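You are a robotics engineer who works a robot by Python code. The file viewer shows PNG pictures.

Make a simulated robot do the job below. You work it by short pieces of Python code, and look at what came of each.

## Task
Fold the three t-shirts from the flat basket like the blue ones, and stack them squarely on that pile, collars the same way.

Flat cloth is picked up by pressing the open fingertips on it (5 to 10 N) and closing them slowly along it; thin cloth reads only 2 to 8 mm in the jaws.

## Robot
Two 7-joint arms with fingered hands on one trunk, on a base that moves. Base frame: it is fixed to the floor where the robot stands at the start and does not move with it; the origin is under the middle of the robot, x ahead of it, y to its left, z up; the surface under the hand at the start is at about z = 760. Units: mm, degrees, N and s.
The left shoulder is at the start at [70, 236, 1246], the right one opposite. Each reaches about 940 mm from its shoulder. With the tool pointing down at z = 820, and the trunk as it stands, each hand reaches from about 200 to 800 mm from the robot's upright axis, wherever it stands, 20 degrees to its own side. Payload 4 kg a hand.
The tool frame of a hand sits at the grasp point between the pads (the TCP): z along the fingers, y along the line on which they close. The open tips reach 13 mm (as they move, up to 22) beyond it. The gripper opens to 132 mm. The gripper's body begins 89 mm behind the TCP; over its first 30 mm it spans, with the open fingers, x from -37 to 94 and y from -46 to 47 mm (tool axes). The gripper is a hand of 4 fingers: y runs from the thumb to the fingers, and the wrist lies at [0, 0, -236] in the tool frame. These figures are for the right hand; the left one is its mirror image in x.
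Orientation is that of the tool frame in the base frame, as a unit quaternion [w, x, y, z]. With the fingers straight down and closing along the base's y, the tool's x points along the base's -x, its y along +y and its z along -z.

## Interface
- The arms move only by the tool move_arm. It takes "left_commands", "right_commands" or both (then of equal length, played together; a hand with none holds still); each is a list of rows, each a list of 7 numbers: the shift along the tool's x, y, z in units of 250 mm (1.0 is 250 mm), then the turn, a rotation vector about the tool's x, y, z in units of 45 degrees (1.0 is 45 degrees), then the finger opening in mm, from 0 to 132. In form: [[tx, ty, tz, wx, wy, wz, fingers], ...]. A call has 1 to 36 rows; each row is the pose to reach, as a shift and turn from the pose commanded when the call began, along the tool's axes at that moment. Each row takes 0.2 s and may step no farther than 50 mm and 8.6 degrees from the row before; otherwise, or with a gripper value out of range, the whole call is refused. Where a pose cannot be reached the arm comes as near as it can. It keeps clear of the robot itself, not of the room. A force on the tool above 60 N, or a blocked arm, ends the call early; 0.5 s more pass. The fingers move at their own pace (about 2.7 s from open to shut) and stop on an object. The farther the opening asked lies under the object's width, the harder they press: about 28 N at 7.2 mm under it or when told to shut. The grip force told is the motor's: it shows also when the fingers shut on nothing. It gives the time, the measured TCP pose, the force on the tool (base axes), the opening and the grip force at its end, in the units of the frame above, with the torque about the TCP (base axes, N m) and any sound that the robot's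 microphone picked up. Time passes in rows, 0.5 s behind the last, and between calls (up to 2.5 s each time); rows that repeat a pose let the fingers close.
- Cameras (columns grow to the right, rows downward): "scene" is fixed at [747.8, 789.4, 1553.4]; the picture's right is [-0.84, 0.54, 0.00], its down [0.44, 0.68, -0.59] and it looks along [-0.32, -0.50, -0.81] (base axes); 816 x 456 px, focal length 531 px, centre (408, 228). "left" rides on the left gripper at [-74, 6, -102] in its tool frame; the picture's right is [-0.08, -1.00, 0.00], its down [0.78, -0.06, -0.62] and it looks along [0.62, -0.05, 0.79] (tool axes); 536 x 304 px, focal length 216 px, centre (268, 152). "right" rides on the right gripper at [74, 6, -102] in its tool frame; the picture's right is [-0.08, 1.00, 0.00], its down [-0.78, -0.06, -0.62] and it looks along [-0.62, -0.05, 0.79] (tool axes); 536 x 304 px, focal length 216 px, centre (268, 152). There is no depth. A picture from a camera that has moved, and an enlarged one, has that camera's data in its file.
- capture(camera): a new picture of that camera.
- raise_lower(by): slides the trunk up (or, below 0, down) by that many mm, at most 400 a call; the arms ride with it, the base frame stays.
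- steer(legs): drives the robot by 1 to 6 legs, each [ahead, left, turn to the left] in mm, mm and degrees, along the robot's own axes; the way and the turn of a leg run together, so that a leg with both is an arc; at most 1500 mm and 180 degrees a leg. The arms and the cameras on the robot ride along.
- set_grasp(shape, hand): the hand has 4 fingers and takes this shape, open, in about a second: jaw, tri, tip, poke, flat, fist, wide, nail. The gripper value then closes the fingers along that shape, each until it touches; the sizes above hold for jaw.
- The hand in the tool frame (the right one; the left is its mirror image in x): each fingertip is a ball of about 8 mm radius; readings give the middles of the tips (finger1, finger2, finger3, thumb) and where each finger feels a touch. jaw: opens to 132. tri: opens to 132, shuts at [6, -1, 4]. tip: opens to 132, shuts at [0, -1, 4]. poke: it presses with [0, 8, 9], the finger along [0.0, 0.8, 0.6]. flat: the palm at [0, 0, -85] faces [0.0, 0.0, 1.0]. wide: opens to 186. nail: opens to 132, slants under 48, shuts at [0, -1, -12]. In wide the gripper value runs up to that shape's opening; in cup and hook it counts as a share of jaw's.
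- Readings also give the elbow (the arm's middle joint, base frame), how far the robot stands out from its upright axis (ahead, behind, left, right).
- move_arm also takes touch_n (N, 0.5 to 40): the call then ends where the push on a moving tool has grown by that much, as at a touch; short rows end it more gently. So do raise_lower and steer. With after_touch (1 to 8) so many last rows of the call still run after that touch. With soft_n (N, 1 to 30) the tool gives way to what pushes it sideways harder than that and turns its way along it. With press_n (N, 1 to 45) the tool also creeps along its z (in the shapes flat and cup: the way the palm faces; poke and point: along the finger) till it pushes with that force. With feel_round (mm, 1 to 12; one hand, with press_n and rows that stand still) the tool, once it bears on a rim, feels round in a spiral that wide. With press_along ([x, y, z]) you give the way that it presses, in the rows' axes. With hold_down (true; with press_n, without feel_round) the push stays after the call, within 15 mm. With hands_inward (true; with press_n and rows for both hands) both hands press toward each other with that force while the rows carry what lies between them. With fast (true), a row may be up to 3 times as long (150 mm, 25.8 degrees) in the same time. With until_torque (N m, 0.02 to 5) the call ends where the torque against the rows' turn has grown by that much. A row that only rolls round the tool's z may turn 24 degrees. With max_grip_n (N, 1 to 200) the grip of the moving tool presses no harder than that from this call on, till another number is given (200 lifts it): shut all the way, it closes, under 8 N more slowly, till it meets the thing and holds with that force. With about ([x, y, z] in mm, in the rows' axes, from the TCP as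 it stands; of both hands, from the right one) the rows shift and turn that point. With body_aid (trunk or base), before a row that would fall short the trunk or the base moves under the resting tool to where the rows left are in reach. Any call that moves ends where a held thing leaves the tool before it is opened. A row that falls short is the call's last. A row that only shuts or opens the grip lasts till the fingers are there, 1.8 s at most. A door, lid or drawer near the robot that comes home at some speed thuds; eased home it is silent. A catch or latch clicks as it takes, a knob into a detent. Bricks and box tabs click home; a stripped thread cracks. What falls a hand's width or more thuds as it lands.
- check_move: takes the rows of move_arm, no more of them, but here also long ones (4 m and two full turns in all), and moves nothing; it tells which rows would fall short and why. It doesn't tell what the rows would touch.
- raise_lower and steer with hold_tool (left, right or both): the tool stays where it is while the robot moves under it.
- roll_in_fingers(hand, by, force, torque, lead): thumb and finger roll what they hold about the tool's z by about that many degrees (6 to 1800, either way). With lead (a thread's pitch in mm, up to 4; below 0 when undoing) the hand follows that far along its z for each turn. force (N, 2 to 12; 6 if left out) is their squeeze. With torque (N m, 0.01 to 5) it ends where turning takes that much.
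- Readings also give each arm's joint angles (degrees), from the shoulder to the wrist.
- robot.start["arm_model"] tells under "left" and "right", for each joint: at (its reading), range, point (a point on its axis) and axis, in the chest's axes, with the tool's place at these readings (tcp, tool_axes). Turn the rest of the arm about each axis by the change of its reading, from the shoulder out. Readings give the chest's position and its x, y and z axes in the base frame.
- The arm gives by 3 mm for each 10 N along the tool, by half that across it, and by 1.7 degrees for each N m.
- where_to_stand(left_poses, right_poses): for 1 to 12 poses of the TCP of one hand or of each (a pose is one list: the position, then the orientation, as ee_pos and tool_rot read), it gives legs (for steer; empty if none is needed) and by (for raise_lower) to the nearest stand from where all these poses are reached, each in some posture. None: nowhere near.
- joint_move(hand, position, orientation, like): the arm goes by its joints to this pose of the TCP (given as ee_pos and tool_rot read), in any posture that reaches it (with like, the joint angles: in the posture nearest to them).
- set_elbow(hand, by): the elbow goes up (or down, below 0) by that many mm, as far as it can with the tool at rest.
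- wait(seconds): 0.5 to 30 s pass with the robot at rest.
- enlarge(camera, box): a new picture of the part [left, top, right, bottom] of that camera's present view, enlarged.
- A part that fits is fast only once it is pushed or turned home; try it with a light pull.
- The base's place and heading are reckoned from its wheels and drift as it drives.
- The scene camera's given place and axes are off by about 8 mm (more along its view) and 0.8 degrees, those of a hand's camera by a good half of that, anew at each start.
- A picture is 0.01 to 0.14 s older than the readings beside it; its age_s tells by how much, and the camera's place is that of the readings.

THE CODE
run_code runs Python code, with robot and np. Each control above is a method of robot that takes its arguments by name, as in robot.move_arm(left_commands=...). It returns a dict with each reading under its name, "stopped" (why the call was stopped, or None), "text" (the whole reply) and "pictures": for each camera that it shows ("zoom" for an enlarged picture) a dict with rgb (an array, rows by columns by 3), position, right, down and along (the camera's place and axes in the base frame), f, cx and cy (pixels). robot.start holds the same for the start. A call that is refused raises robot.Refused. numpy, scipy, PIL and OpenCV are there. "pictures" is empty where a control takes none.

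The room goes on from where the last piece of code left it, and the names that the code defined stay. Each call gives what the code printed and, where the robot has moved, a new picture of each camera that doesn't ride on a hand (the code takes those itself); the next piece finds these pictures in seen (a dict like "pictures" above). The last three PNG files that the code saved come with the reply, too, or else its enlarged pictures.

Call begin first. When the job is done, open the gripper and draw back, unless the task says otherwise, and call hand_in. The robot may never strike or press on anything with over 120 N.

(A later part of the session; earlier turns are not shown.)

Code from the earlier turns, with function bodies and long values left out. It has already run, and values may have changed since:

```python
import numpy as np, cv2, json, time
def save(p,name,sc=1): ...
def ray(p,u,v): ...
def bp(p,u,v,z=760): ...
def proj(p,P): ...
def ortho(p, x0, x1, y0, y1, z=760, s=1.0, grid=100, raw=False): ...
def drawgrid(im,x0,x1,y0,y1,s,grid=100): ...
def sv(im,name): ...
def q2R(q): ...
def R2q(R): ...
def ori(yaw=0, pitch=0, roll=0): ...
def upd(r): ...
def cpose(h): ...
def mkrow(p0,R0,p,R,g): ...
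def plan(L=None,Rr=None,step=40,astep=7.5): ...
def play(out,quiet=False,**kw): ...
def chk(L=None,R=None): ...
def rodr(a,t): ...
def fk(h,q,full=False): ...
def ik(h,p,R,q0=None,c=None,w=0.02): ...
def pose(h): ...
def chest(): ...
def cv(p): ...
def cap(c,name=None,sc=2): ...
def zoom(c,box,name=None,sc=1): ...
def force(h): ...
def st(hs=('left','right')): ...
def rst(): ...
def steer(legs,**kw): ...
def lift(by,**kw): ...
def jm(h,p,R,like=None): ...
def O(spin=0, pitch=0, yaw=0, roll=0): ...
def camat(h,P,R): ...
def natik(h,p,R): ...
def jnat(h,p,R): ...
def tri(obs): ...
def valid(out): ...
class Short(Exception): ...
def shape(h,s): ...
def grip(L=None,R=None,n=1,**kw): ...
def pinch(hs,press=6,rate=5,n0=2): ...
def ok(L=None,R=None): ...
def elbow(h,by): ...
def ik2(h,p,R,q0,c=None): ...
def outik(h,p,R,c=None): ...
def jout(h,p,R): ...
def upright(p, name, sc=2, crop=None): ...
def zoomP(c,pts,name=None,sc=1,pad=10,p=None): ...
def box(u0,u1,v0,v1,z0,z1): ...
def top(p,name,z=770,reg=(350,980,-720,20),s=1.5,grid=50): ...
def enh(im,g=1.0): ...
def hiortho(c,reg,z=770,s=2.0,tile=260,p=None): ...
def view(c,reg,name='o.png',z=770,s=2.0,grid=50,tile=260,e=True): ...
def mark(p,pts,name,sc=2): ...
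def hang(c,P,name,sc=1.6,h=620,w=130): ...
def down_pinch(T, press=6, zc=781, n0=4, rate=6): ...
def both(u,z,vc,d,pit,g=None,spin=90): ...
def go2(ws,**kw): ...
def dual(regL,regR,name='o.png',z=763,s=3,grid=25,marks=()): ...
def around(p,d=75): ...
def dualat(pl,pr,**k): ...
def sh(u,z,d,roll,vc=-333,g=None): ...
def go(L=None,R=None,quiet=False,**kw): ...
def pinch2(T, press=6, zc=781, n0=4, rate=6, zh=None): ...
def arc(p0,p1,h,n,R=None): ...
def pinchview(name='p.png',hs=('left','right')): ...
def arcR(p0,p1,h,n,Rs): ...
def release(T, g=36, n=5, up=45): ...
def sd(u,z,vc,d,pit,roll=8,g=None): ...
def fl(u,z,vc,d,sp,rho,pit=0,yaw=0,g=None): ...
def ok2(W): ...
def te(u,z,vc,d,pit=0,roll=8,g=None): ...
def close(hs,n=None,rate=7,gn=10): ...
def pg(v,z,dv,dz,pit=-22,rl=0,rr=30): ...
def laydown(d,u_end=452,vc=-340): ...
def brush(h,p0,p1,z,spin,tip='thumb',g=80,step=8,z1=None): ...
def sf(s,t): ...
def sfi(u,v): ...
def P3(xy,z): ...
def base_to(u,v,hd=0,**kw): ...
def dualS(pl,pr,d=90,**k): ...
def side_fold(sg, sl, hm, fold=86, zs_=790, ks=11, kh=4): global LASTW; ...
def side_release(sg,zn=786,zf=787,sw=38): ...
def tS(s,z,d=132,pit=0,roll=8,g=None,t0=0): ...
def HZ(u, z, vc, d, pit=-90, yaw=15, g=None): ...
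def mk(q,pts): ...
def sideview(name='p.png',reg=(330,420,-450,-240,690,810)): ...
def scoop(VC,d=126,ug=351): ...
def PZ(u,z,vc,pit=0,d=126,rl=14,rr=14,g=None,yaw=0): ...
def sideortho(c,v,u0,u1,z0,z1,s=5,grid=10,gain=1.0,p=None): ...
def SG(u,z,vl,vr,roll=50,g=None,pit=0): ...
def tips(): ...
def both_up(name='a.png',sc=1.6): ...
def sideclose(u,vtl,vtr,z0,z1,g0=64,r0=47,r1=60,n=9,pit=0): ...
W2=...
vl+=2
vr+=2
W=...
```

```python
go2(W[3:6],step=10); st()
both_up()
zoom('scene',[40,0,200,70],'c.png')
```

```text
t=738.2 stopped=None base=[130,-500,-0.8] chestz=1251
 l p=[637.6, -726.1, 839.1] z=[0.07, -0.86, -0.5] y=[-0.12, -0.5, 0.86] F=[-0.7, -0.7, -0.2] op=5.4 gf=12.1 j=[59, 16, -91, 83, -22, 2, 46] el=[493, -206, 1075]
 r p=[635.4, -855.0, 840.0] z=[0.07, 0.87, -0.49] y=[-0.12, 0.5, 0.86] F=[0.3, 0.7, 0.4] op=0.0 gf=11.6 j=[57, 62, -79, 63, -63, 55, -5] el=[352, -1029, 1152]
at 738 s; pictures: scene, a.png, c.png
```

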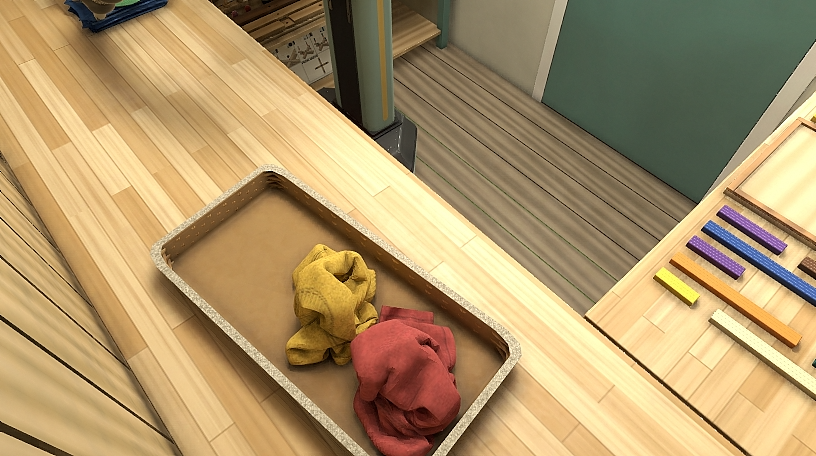

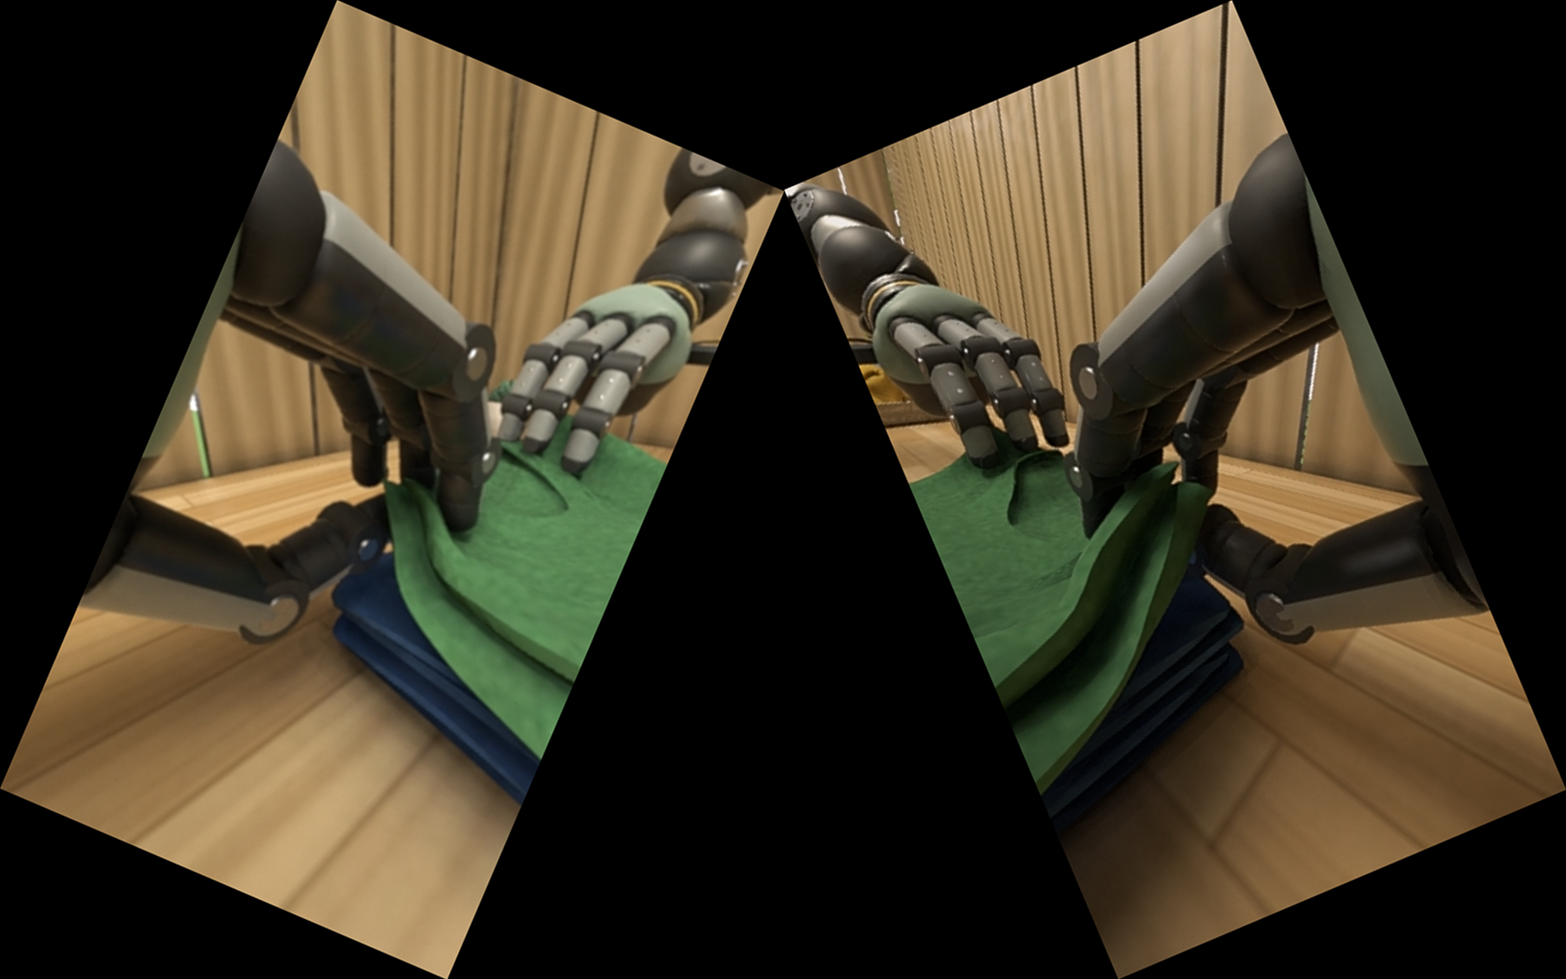

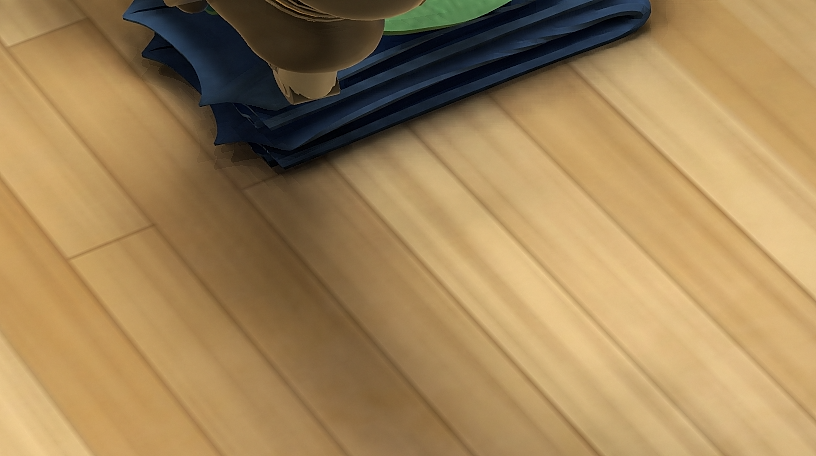

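```python
go2(W[6:],step=6); st()
def sideopen(u,vl,vr,z,ro=60,g1=40,n=5,out=45):
    a=np.radians(ro); W=[]
    for i in range(1,n+1):
        g=g1*i/n; d=max(0,g-6)/2
        W.append(SG(u,z+d*np.sin(a)-4*i/n,vl-d*np.cos(a),vr+d*np.cos(a),ro,g))
    z1=z+d*np.sin(a)-4; v1,v2=vl-d*np.cos(a),vr+d*np.cos(a)
    W.append(W[-1])
    for i in range(1,7): W.append(SG(u,z1,v1+out*i/6,v2-out*i/6,ro,g1))
    return W
W3=sideopen(651,vl,vr,832)
go2(W3,check=False); st()
both_up()
```

```text
t=740.0 stopped=None base=[130,-500,-0.8] chestz=1251
 l p=[651.0, -725.1, 832.9] z=[-0.0, -0.87, -0.5] y=[-0.0, -0.5, 0.87] F=[-0.1, -0.6, -0.2] op=5.5 gf=12.0 j=[60, 13, -89, 75, -26, 10, 51] el=[501, -219, 1074]
 r p=[651.5, -853.8, 834.9] z=[-0.0, 0.87, -0.5] y=[-0.01, 0.5, 0.87] F=[-0.3, 0.1, -1.1] op=0.0 gf=12.3 j=[67, 52, -95, 48, -70, 64, -8] el=[408, -995, 1153]
t=743.6 stopped=None base=[130,-500,-0.8] chestz=1247
 l p=[651.5, -687.1, 845.4] z=[-0.0, -0.87, -0.5] y=[-0.0, -0.5, 0.87] F=[0.7, 0.2, -0.1] op=38.7 gf=0.0 j=[61, 19, -89, 82, -27, 10, 52] el=[498, -184, 1085]
 r p=[651.2, -891.7, 843.4] z=[-0.0, 0.87, -0.5] y=[-0.01, 0.5, 0.87] F=[0.5, -0.4, 0.8] op=39.9 gf=0.0 j=[74, 51, -112, 43, -65, 77, -8] el=[420, -991, 1173]
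at 744 s; pictures: scene, a.png
```

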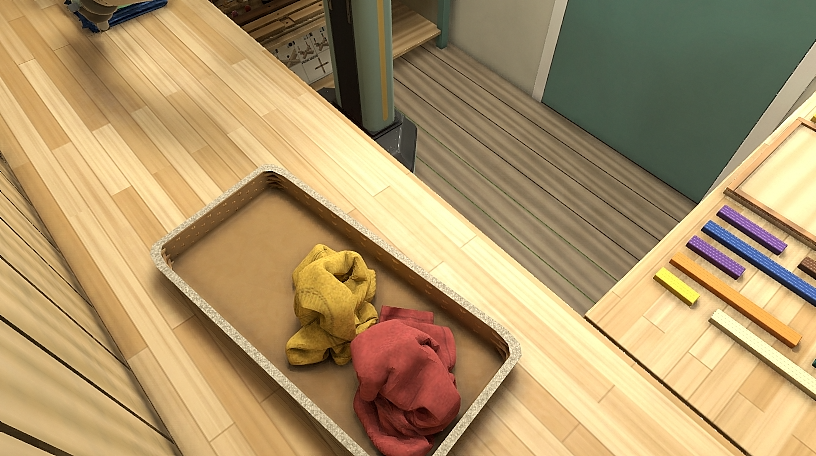

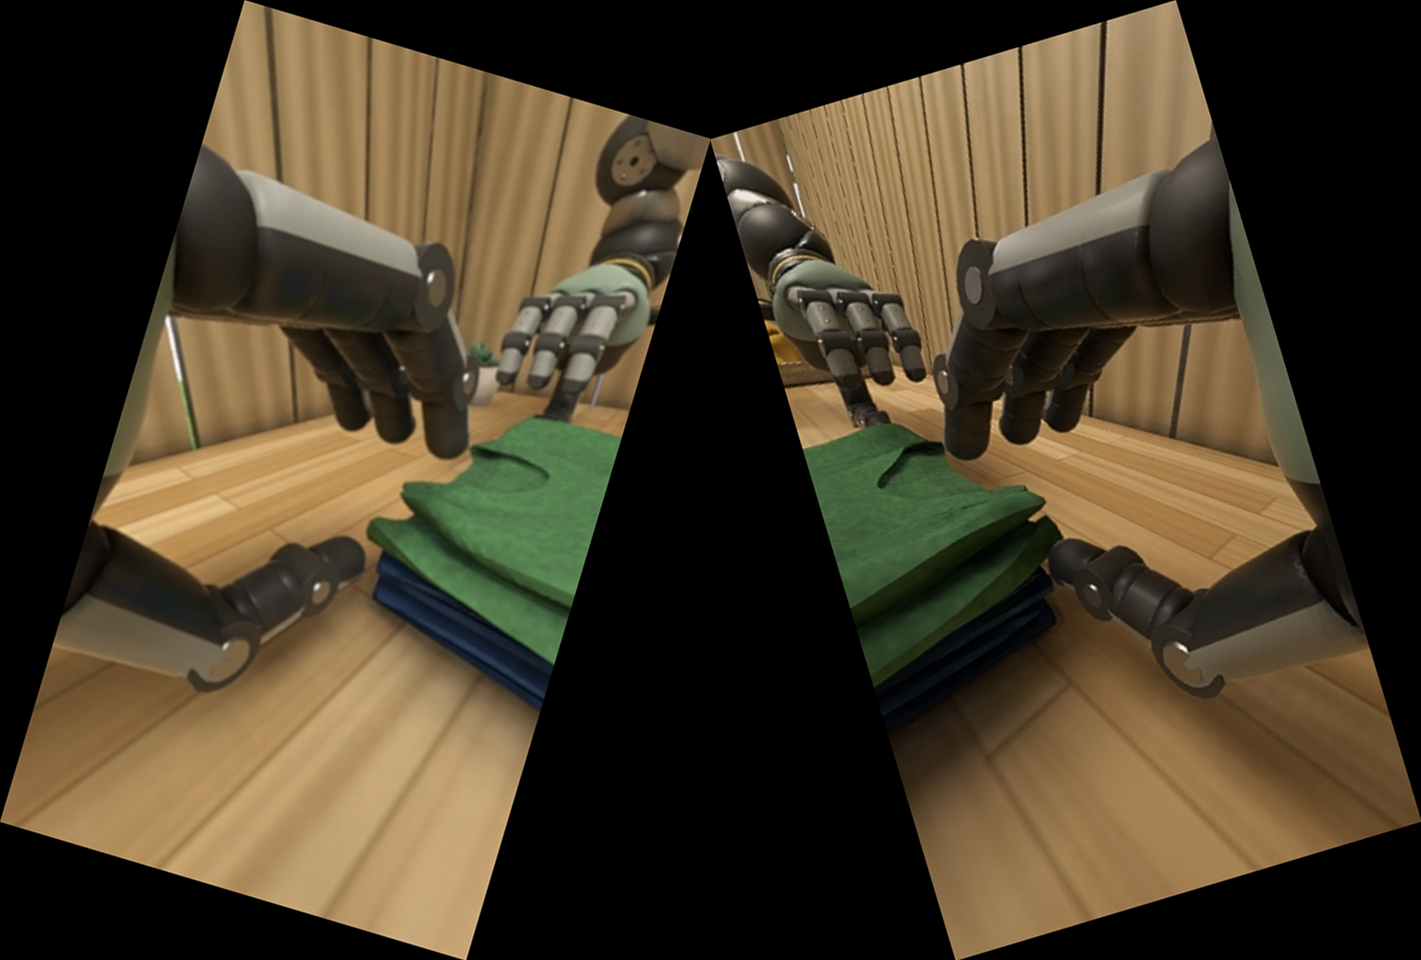

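```python
go2([SG(651,850,-665,-915,58,50),SG(640,930,-640,-920,40,80)],step=30)
def pile_top(z=822,name='a.png',zt=930):
    go(L=[([560,-480,1000],O(130,0,0,roll=-10),80)],R=[([560,-840,zt+30],O(0,0,0,roll=12),132)],step=45)
    go(R=[([505,-790,zt],O(0,0),132)],step=40); st()
    view('right',(430,740,-930,-650),name,z=z,s=3,grid=25,e=False)
pile_top()
zoom('scene',[40,0,200,70],'c.png')
```

```text
t=749.7 stopped=None base=[130,-500,-0.8] chestz=1250
 l p=[558.8, -480.9, 1000.5] z=[0.0, -0.17, -0.98] y=[-0.77, -0.63, 0.11] F=[0.2, -0.8, 0.2] op=79.3 gf=0.1 j=[108, 26, -99, 119, -71, 12, 46] el=[514, -146, 1347]
 r p=[504.9, -788.2, 931.8] z=[0.0, 0.0, -1.0] y=[-0.0, 1.0, 0.0] F=[-0.2, 0.1, -0.1] op=131.2 gf=0.1 j=[114, 61, -120, 135, -76, 2, 70] el=[376, -1029, 1317]
at 750 s; pictures: scene, a.png, c.png
```

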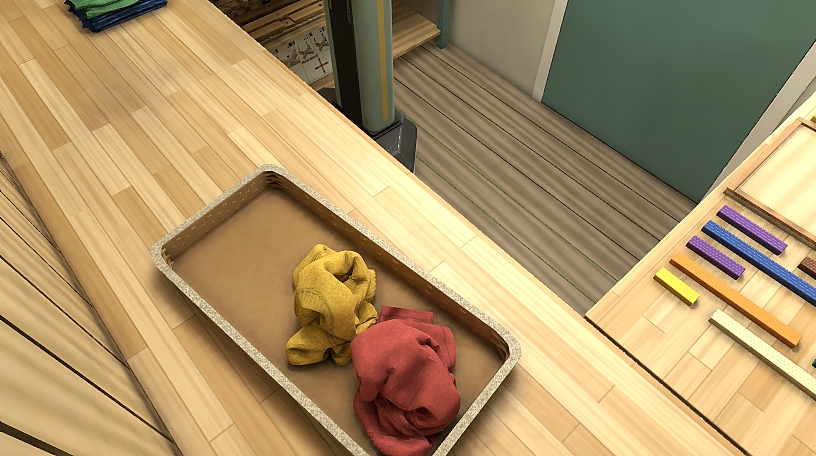

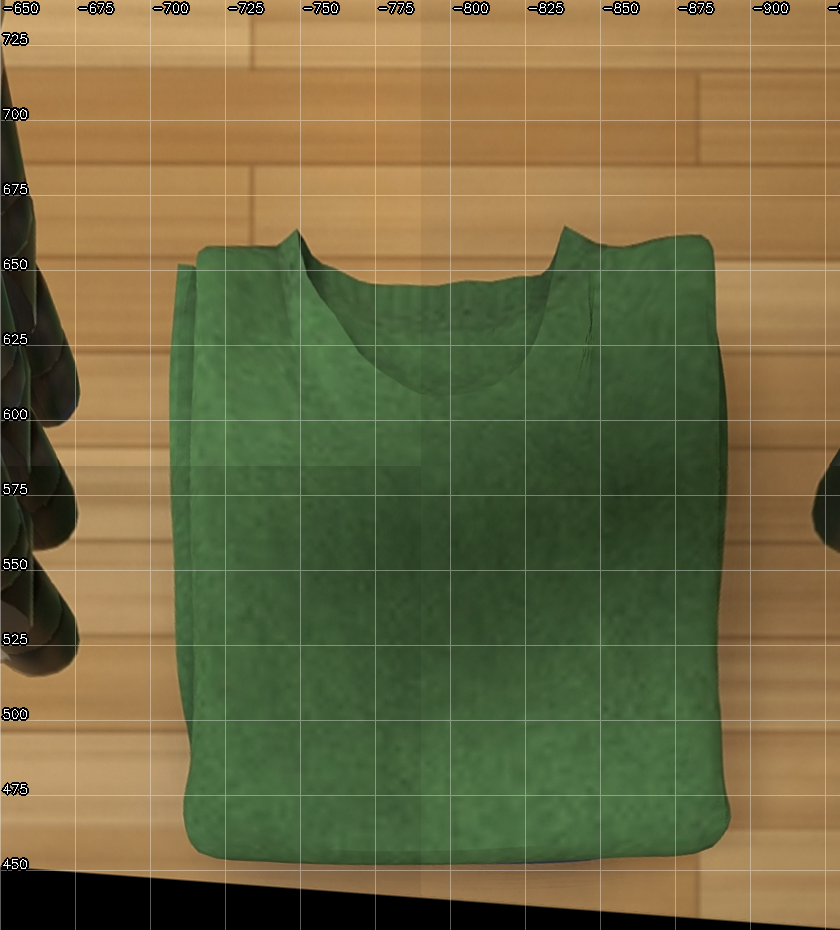

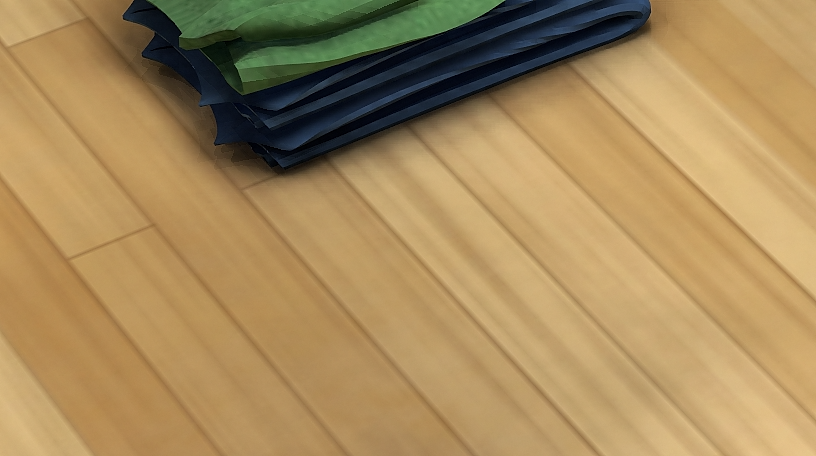

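```python
def frontortho(c,u,v0,v1,z0,z1,s=4,grid=10,gain=1.0):
    p=zoomP(c,box(u,u,v0,v1,z0,z1),pad=3)
    W=int((v1-v0)*s);H=int((z1-z0)*s)
    vv=v1-(np.arange(W)+.5)/s; zz=z1-(np.arange(H)+.5)/s
    V,Z=np.meshgrid(vv,zz)
    uv,a=proj(p,np.stack([np.full_like(V,u),V,Z],-1))
    im=cv2.remap(np.asarray(p['rgb']).astype(np.uint8),(uv[...,0]-.5).astype(np.float32),(uv[...,1]-.5).astype(np.float32),cv2.INTER_CUBIC)
    im=(255*(im/255.)**(1/gain)).astype(np.uint8); o=im.copy()
    for v in range(int(np.ceil(v0/grid))*grid,int(v1),grid): cv2.line(o,(int((v1-v)*s),0),(int((v1-v)*s),H),(255,255,255),1)
    for z in range(int(np.ceil(z0/grid))*grid,int(z1),grid): cv2.line(o,(0,int((z1-z)*s)),(W,int((z1-z)*s)),(255,255,255),1)
    im=cv2.addWeighted(im,.8,o,.2,0)
    for v in range(int(np.ceil(v0/grid/2))*grid*2,int(v1),grid*2): cv2.putText(im,str(v),(int((v1-v)*s)-16,10),0,.38,(255,255,255),1)
    for z in range(int(np.ceil(z0/grid))*grid,int(z1),grid): cv2.putText(im,str(z),(0,int((z1-z)*s)+3),0,.38,(255,255,255),1)
    return im
def pile_sides(zt=850,name='b.png'):
    L=[([570,-520,950],O(90,0,0,roll=-20),132),([570,-590,860],O(90,0,0,roll=-35),132),([570,-590,815],O(90,0,0,roll=-35),132)]
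    R=[([540,-900,990],O(50,0,0,roll=10),132),([570,-990,900],O(90,0,0,roll=35),132),([570,-990,815],O(90,0,0,roll=35),132)]
    go(L=L,R=R,step=45); st()
    sv(np.vstack([sideortho('left',-708,430,720,750,zt,s=3.4,gain=1.3),sideortho('right',-878,430,720,750,zt,s=3.4,gain=1.7)]),name)
R=[([440,-790,940],O(0,-20),132),([400,-790,860],O(0,-42),132)]
print(ok(R=R))
go(R=R,step=40); st()
sv(frontortho('right',475,-910,-680,745,850,gain=1.3),'a.png')
go(R=[([440,-800,960],O(0,-15),132)],step=45)
pile_sides()
```

```text
right hand would fall short: row 2, 3, 4, 5, 6 (row 2: joint 4 at its end (1 is at the shoulder); short by 22.0 mm and 7.0 degrees; the last pose is in reach with the tru
Traceback (most recent call last):
  File "code137", line 22, in <module>
    go(R=R,step=40); st()
    ~~^^^^^^^^^^^^^
  File "code47", line 4, in go
    r=_go(L=L,R=R,quiet=quiet,**kw)
  File "code10", line 8, in go
    raise Short(r['text'].split('\n')[0][:400]+' || '+' '.join(l[:400] for l in r['text'].split('\n')[1:] if 'fall short' in l))
Short: right hand would fall short: row 2, 3, 4, 5, 6 (row 2: joint 4 at its end (1 is at the shoulder); short by 22.0 mm and 7.0 degrees; the last pose is in reach with the trunk moved by 100.0 mm; with body_aid the robot looks for a place from which the rows are in reach) ||
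at 750 s; pictures: scene
```

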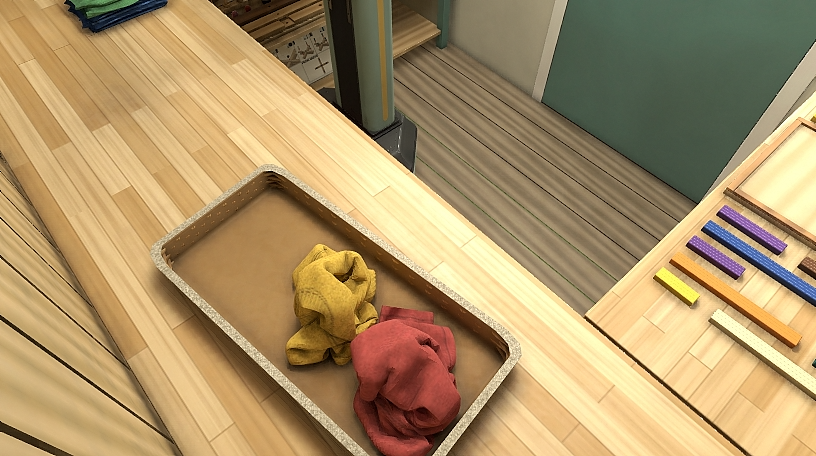

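```python
pile_sides()
go(L=[([560,-560,960],O(90,0,0,roll=-15),132)],R=[([570,-980,930],O(70,0,0,roll=25),132),([600,-800,980],O(0,-20),132)],step=45)
base_to(-60,-500)
go(R=[([400,-790,870],O(0,-42),132)],step=45); st()
sv(frontortho('right',475,-910,-680,745,850,gain=1.3),'a.png')
```

```text
t=753.9 stopped=None base=[130,-500,-0.8] chestz=1253
 l p=[569.9, -589.9, 816.2] z=[0.0, -0.58, -0.82] y=[-1.0, -0.0, -0.0] F=[0.1, -0.4, -0.7] op=132.1 gf=0.1 j=[80, 25, -111, 105, -33, -7, -18] el=[521, -148, 1186]
 r p=[569.6, -988.0, 816.2] z=[0.0, 0.57, -0.82] y=[-1.0, 0.0, -0.0] F=[-0.6, -0.5, 0.3] op=131.2 gf=0.0 j=[86, 72, -119, 71, -58, 44, -88] el=[323, -1064, 1230]
t=760.2 stopped=None base=[-59,-500,-0.6] chestz=1251
 l p=[372.5, -559.2, 959.5] z=[0.0, -0.26, -0.97] y=[-1.0, -0.01, -0.0] F=[0.5, -0.3, -0.3] op=132.1 gf=0.0 j=[103, 17, -102, 113, -62, 6, 8] el=[348, -202, 1320]
 r p=[400.7, -790.8, 869.5] z=[0.67, -0.0, -0.74] y=[0.0, 1.0, -0.0] F=[0.5, 0.4, -0.6] op=131.3 gf=0.2 j=[83, 77, -121, 138, -18, -56, 22] el=[110, -1071, 1222]
at 760 s; pictures: scene, b.png, a.png
```

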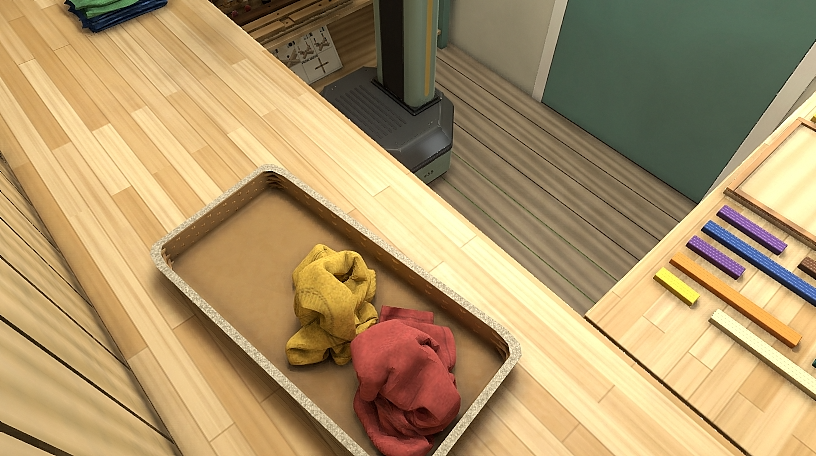

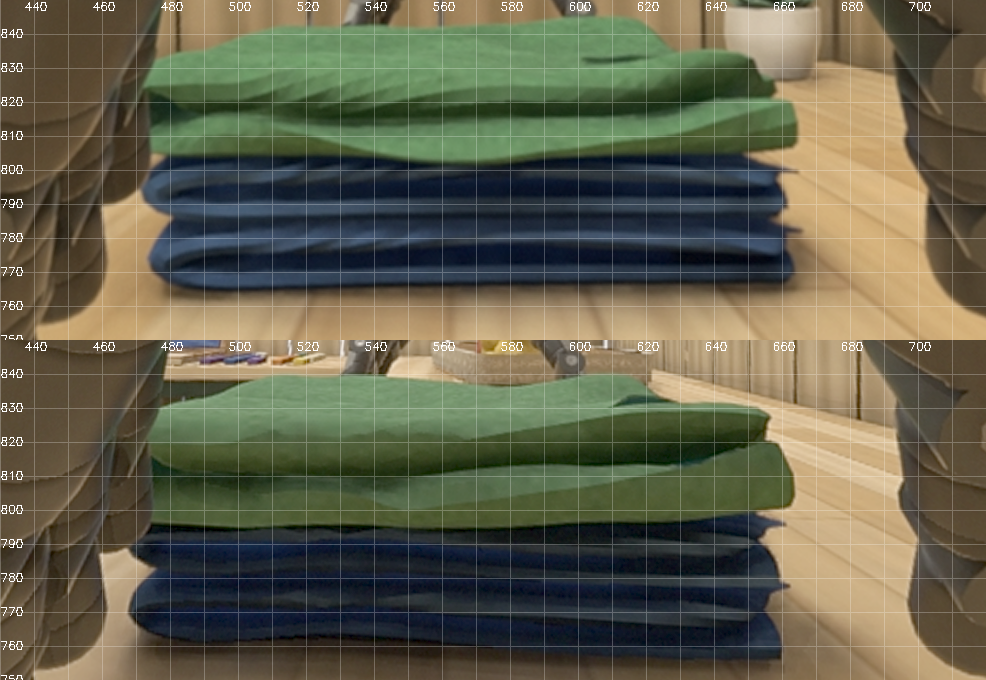

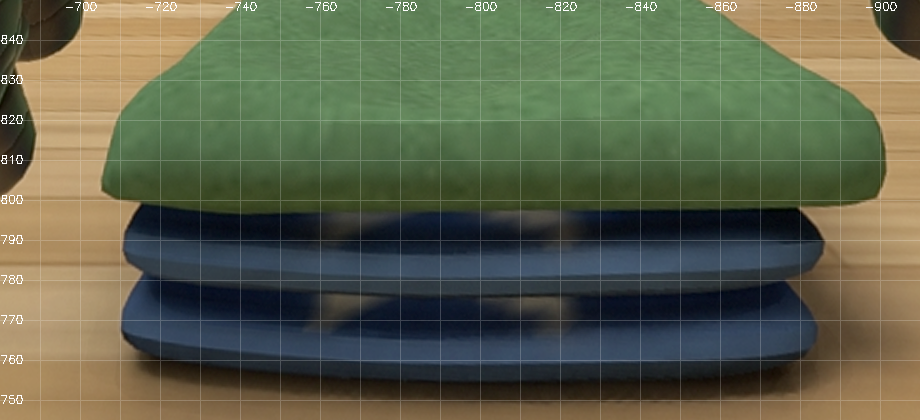

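```python
go(L=[([400,-350,1000],O(135,0),132),([400,-260,1000],O(180,0),132)],R=[([400,-740,1000],O(0,0),132)],step=48)
shape('left','tip'); shape('right','tip')
base_to(85,20); st()
go(L=[([590,270,950],O(180,0),132)],step=45); st()
view('left',(520,900,120,420),'a.png',z=810,s=3,grid=50,e=True)
zoom('scene',[265,225,405,380],'b.png',1.6)
```

```text
Traceback (most recent call last):
  File "code139", line 1, in <module>
    go(L=[([400,-350,1000],O(135,0),132),([400,-260,1000],O(180,0),132)],R=[([400,-740,1000],O(0,0),132)],step=48)
    ~~^^^^^^^^^^^^^^^^^^^^^^^^^^^^^^^^^^^^^^^^^^^^^^^^^^^^^^^^^^^^^^^^^^^^^^^^^^^^^^^^^^^^^^^^^^^^^^^^^^^^^^^^^^^^
  File "code47", line 4, in go
    r=_go(L=L,R=R,quiet=quiet,**kw)
  File "code10", line 4, in go
    out=plan(L,R,step,astep)
  File "code3", line 38, in plan
    w=W[h][i]; p=cur[h][0] if w[0] is None else np.array(w[0],float); R=cur[h][1] if len(w)<2 or w[1] is None else w[1]
      ~~~~^^^
IndexError: list index out of range
at 760 s; pictures: none, as the robot has not moved
```

```python
go(L=[([400,-400,1000],O(135,0),132),([420,-260,1000],O(180,0),132)],R=[([400,-780,950],O(0,-20),132),([420,-740,1000],O(0,0),132)],step=48)
shape('left','tip'); shape('right','tip')
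base_to(85,20); st()
go(L=[([590,270,950],O(180,0),132)],step=45); st()
view('left',(520,900,120,420),'a.png',z=810,s=3,grid=50,e=True)
zoom('scene',[265,225,405,380],'b.png',1.6)
```

```text
t=768.9 stopped=None base=[85,16,-1.3] chestz=1249
 l p=[565.3, 248.1, 999.9] z=[0.0, 0.0, -1.0] y=[-0.01, -1.0, -0.0] F=[-0.2, 0.5, 0.1] op=132.1 gf=0.1 j=[123, 46, -122, 118, -73, 16, 68] el=[392, 473, 1379]
 r p=[562.4, -232.4, 999.6] z=[0.0, -0.0, -1.0] y=[0.0, 1.0, -0.0] F=[0.0, -0.5, -0.2] op=130.9 gf=0.1 j=[119, 45, -116, 115, -77, 16, 67] el=[385, -456, 1364]
t=770.3 stopped=None base=[85,16,-1.3] chestz=1250
 l p=[591.0, 270.6, 948.9] z=[0.01, 0.0, -1.0] y=[-0.0, -1.0, -0.0] F=[-0.4, 0.3, -0.1] op=132.1 gf=0.0 j=[117, 46, -125, 111, -70, 12, 63] el=[407, 473, 1353]
 r p=[564.1, -230.2, 999.7] z=[0.0, -0.0, -1.0] y=[0.0, 1.0, -0.0] F=[-0.5, -0.4, 0.2] op=130.9 gf=0.0 j=[119, 45, -116, 115, -77, 16, 67] el=[385, -456, 1364]
at 770 s; pictures: scene, a.png, b.png
```

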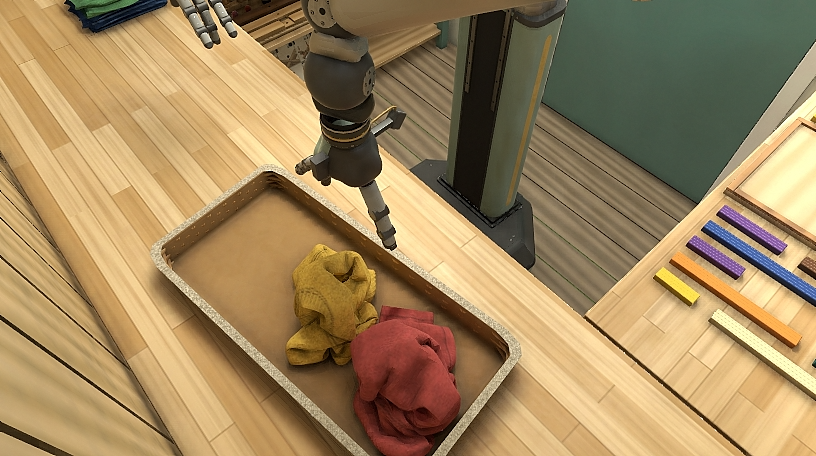

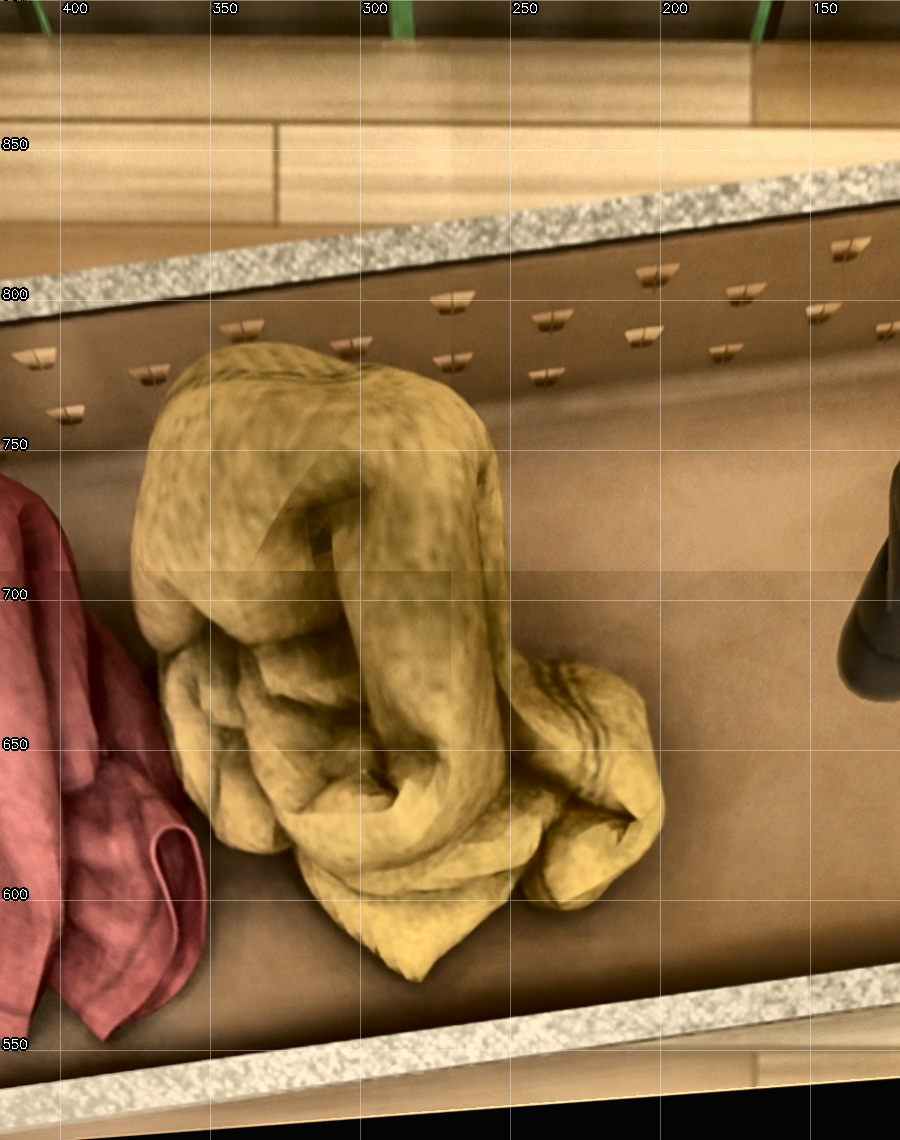

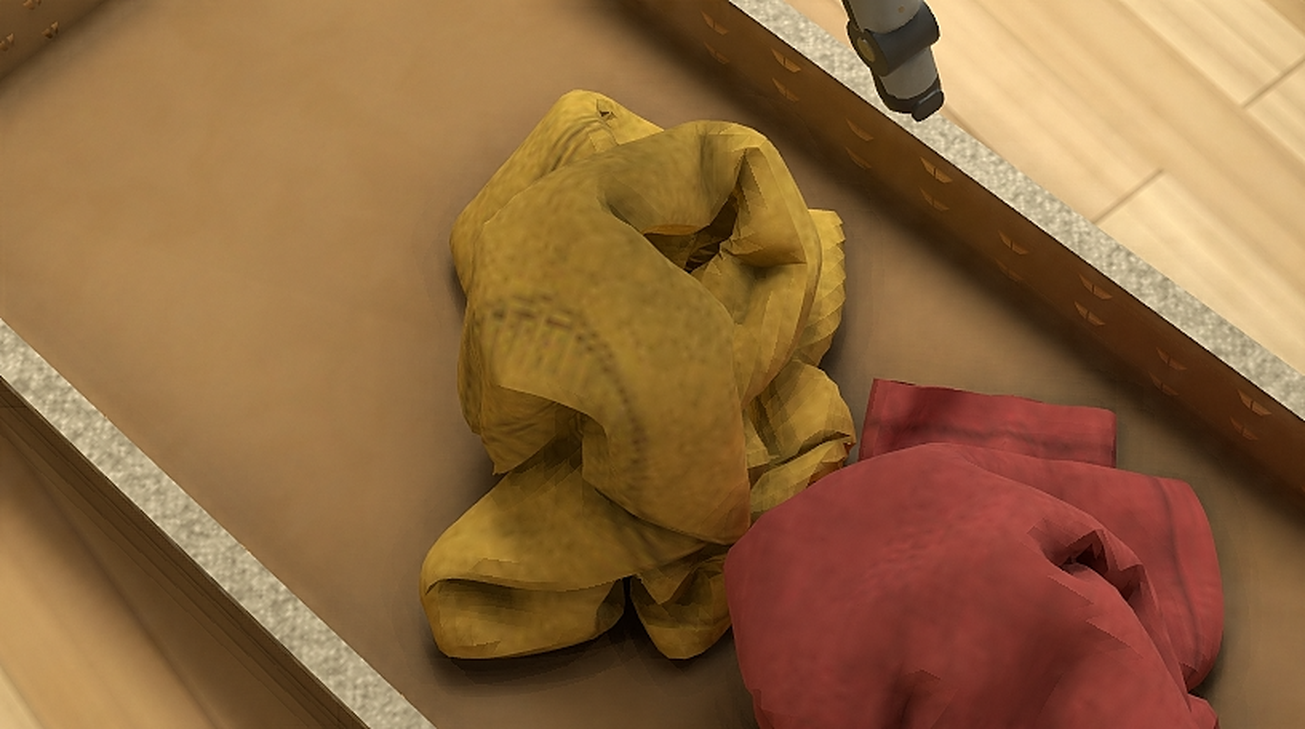

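```python
am=robot.start['arm_model']['left']
print([j['range'] for j in (am['joints'] if 'joints' in am else am)] if not isinstance(am,dict) or 'joints' in am else am.keys())
zs=zoom('scene',[265,225,405,380])
L=[([660,300,1000],O(90,0),132),([725,300,960],O(0,0),132)]
print(ok(L=L)); go(L=L,step=45); st()
zl=zoomP('left',box(640,820,220,390,800,870),'a.png',1.3)
view('left',(580,830,180,400),'b.png',z=850,s=4,grid=25,e=True)
print(np.asarray(zs['rgb']).shape,np.asarray(zl['rgb']).shape)
```

```text
dict_keys(['at', 'range', 'point', 'axis', 'slides', 'tcp', 'tool_axes'])
ok
t=776.2 stopped=None base=[85,16,-1.3] chestz=1250
 l p=[724.9, 300.0, 959.0] z=[0.0, 0.0, -1.0] y=[-0.0, 1.0, 0.0] F=[0.6, 0.5, 0.3] op=132.1 gf=0.0 j=[114, 31, -132, 76, -66, 26, -136] el=[458, 397, 1351]
 r p=[564.0, -230.4, 999.7] z=[0.0, -0.0, -1.0] y=[0.0, 1.0, -0.0] F=[-0.4, 0.2, -0.3] op=130.9 gf=0.1 j=[119, 45, -116, 115, -77, 16, 67] el=[388, -456, 1365]
(456, 816, 3) (304, 536, 3)
at 776 s; pictures: scene, a.png, b.png
```

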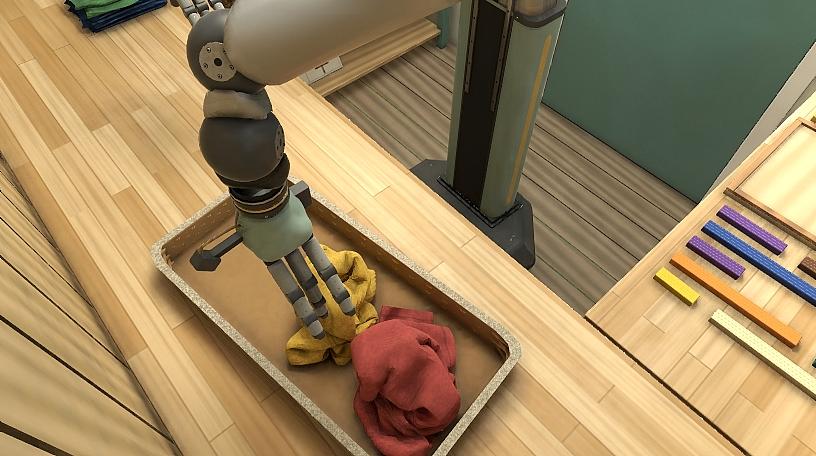

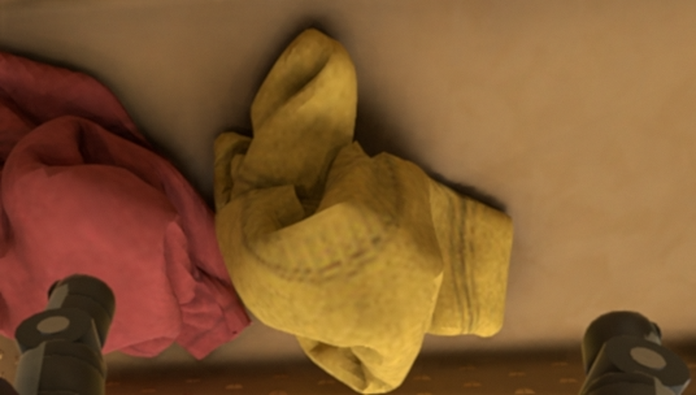

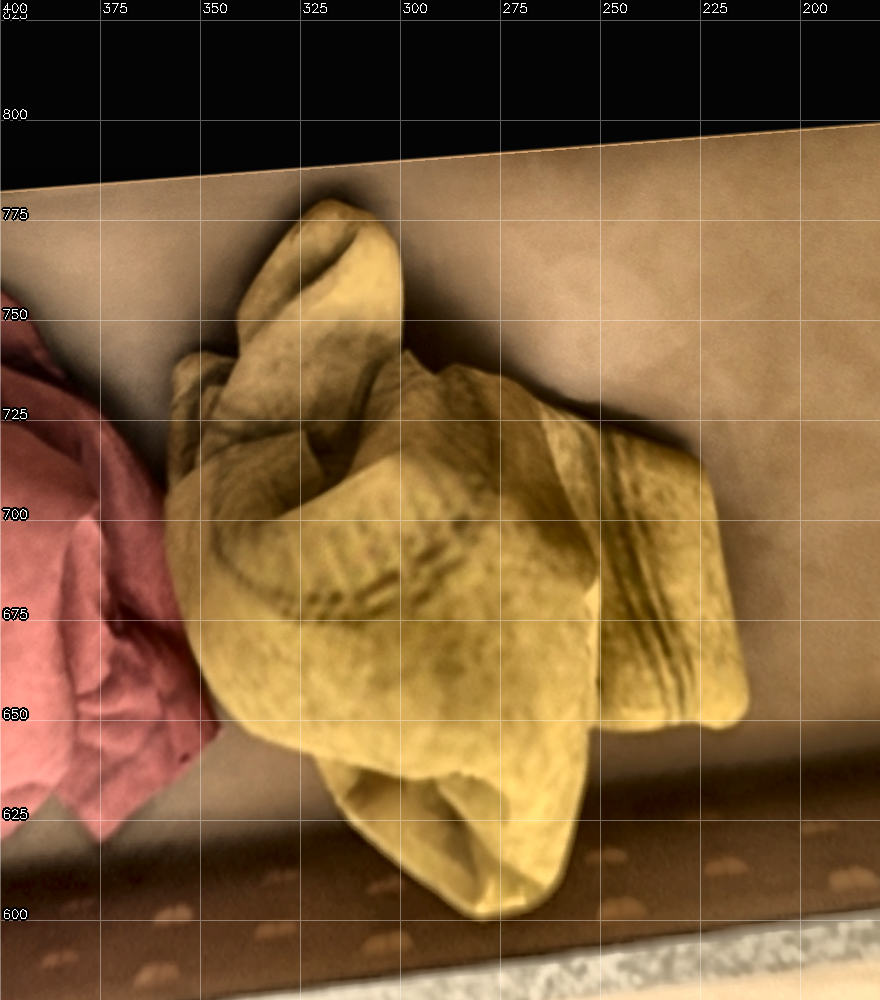

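```python
print(am['range'])
print(tri([(zl,341/1.3,203/1.3),(zs,497/1.6,388/1.6)]))
print(tri([(zl,270/1.3,234/1.3),(zs,590/1.6,415/1.6)]))
print(tri([(zl,350/1.3,260/1.3),(zs,545/1.6,312/1.6)]))
```

```text
[[-66.0, 170.0], [-23.0, 147.0], [-147.0, 147.0], [2.0, 144.0], [-84.0, 84.0], [-115.0, 115.0], [-172.0, 172.0]]
(array([736.09605303, 305.3599566 , 887.20651618]), [[-3.5, -11.6], [5.2, -10.5]])
(array([721.13217312, 331.06328684, 886.95699432]), [[-3.4, -9.5], [4.3, -9.4]])
(array([715.21336291, 299.8973221 , 896.40617373]), [[-2.3, -5.1], [1.6, -5.4]])
at 776 s; pictures: none, as the robot has not moved
```

```python
Ry=O(270,12,26)
L=[([690,300,990],O(100,0),100),([690,300,990],O(200,0),80),([716,316,930],Ry,60)]
print(ok(L=L)); go(L=L,step=45); 
go(L=[([716,316,872],Ry,60)],step=15); st()
cap('left','a.png',1.8); zoom('scene',[255,215,415,380],'b.png',1.3)
```

```text
left hand would fall short: row 8, 9, 10, 11, 12 (row 8: joint 3, 7 at its end (1 is at the shoulder); short by 1.0 mm and 127.0 degrees; another posture of the arm reach
Traceback (most recent call last):
  File "code143", line 3, in <module>
    print(ok(L=L)); go(L=L,step=45);
                    ~~^^^^^^^^^^^^^
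  File "code47", line 4, in go
    r=_go(L=L,R=R,quiet=quiet,**kw)
  File "code10", line 8, in go
    raise Short(r['text'].split('\n')[0][:400]+' || '+' '.join(l[:400] for l in r['text'].split('\n')[1:] if 'fall short' in l))
Short: left hand would fall short: row 8, 9, 10, 11, 12 (row 8: joint 3, 7 at its end (1 is at the shoulder); short by 1.0 mm and 127.0 degrees; another posture of the arm reaches the last pose; with body_aid the robot looks for a place from which the rows are in reach) ||
at 776 s; pictures: scene
```

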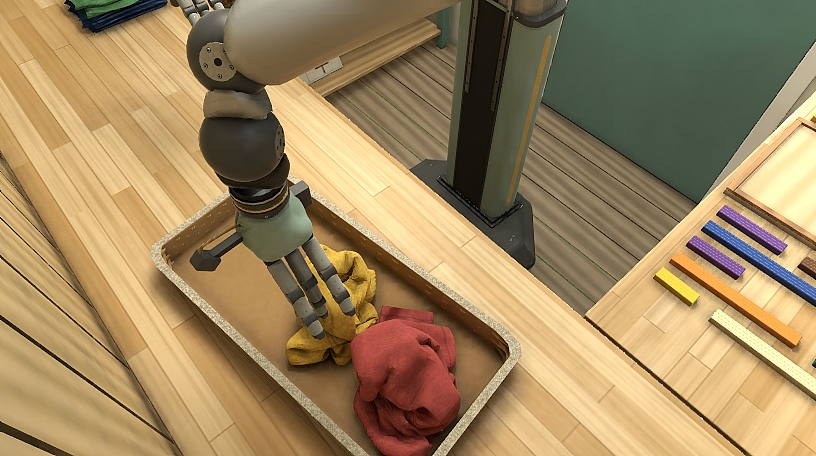

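```python
go(L=L[:1],step=45); go(L=L[1:2],step=45); st()
for yw in(26,15,5):
    print(yw,ok(L=[([716,316,930],O(270,12,yw),60),([716,316,865],O(270,12,yw),60)]))
```

```text
t=783.3 stopped=None base=[85,16,-1.3] chestz=1249
 l p=[690.4, 299.8, 989.0] z=[-0.0, -0.0, -1.0] y=[0.34, -0.94, 0.0] F=[0.9, 0.4, 0.8] op=79.7 gf=0.1 j=[116, 38, -124, 85, -74, 22, 66] el=[433, 432, 1361]
 r p=[564.2, -230.2, 999.7] z=[0.0, -0.0, -1.0] y=[0.0, 1.0, -0.0] F=[0.9, -0.5, -0.4] op=130.9 gf=0.0 j=[119, 45, -116, 115, -77, 16, 67] el=[389, -454, 1366]
26 ok
15 ok
5 ok
at 783 s; pictures: scene
```

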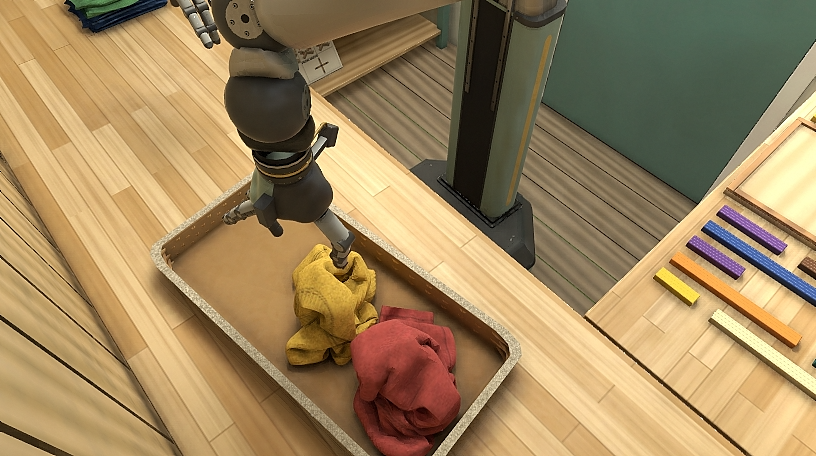

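```python
go(L=[([716,316,930],Ry,60)],step=45)
go(L=[([716,316,876],Ry,60)],step=15); st()
upright(cap('left'),'a.png',1.8); zoom('scene',[255,215,415,380],'b.png',1.3)
```

```text
t=787.9 stopped=None base=[85,16,-1.3] chestz=1246
 l p=[716.0, 315.7, 874.9] z=[-0.19, -0.09, -0.98] y=[0.88, 0.43, -0.21] F=[-0.1, -0.8, -0.1] op=60.2 gf=0.0 j=[98, 25, -129, 52, -73, 37, 143] el=[489, 366, 1271]
 r p=[564.1, -230.4, 999.7] z=[0.0, -0.0, -1.0] y=[0.0, 1.0, -0.0] F=[-0.4, 1.1, 0.2] op=130.9 gf=0.1 j=[119, 45, -116, 115, -77, 16, 67] el=[386, -451, 1367]
at 788 s; pictures: scene, a.png, b.png
```

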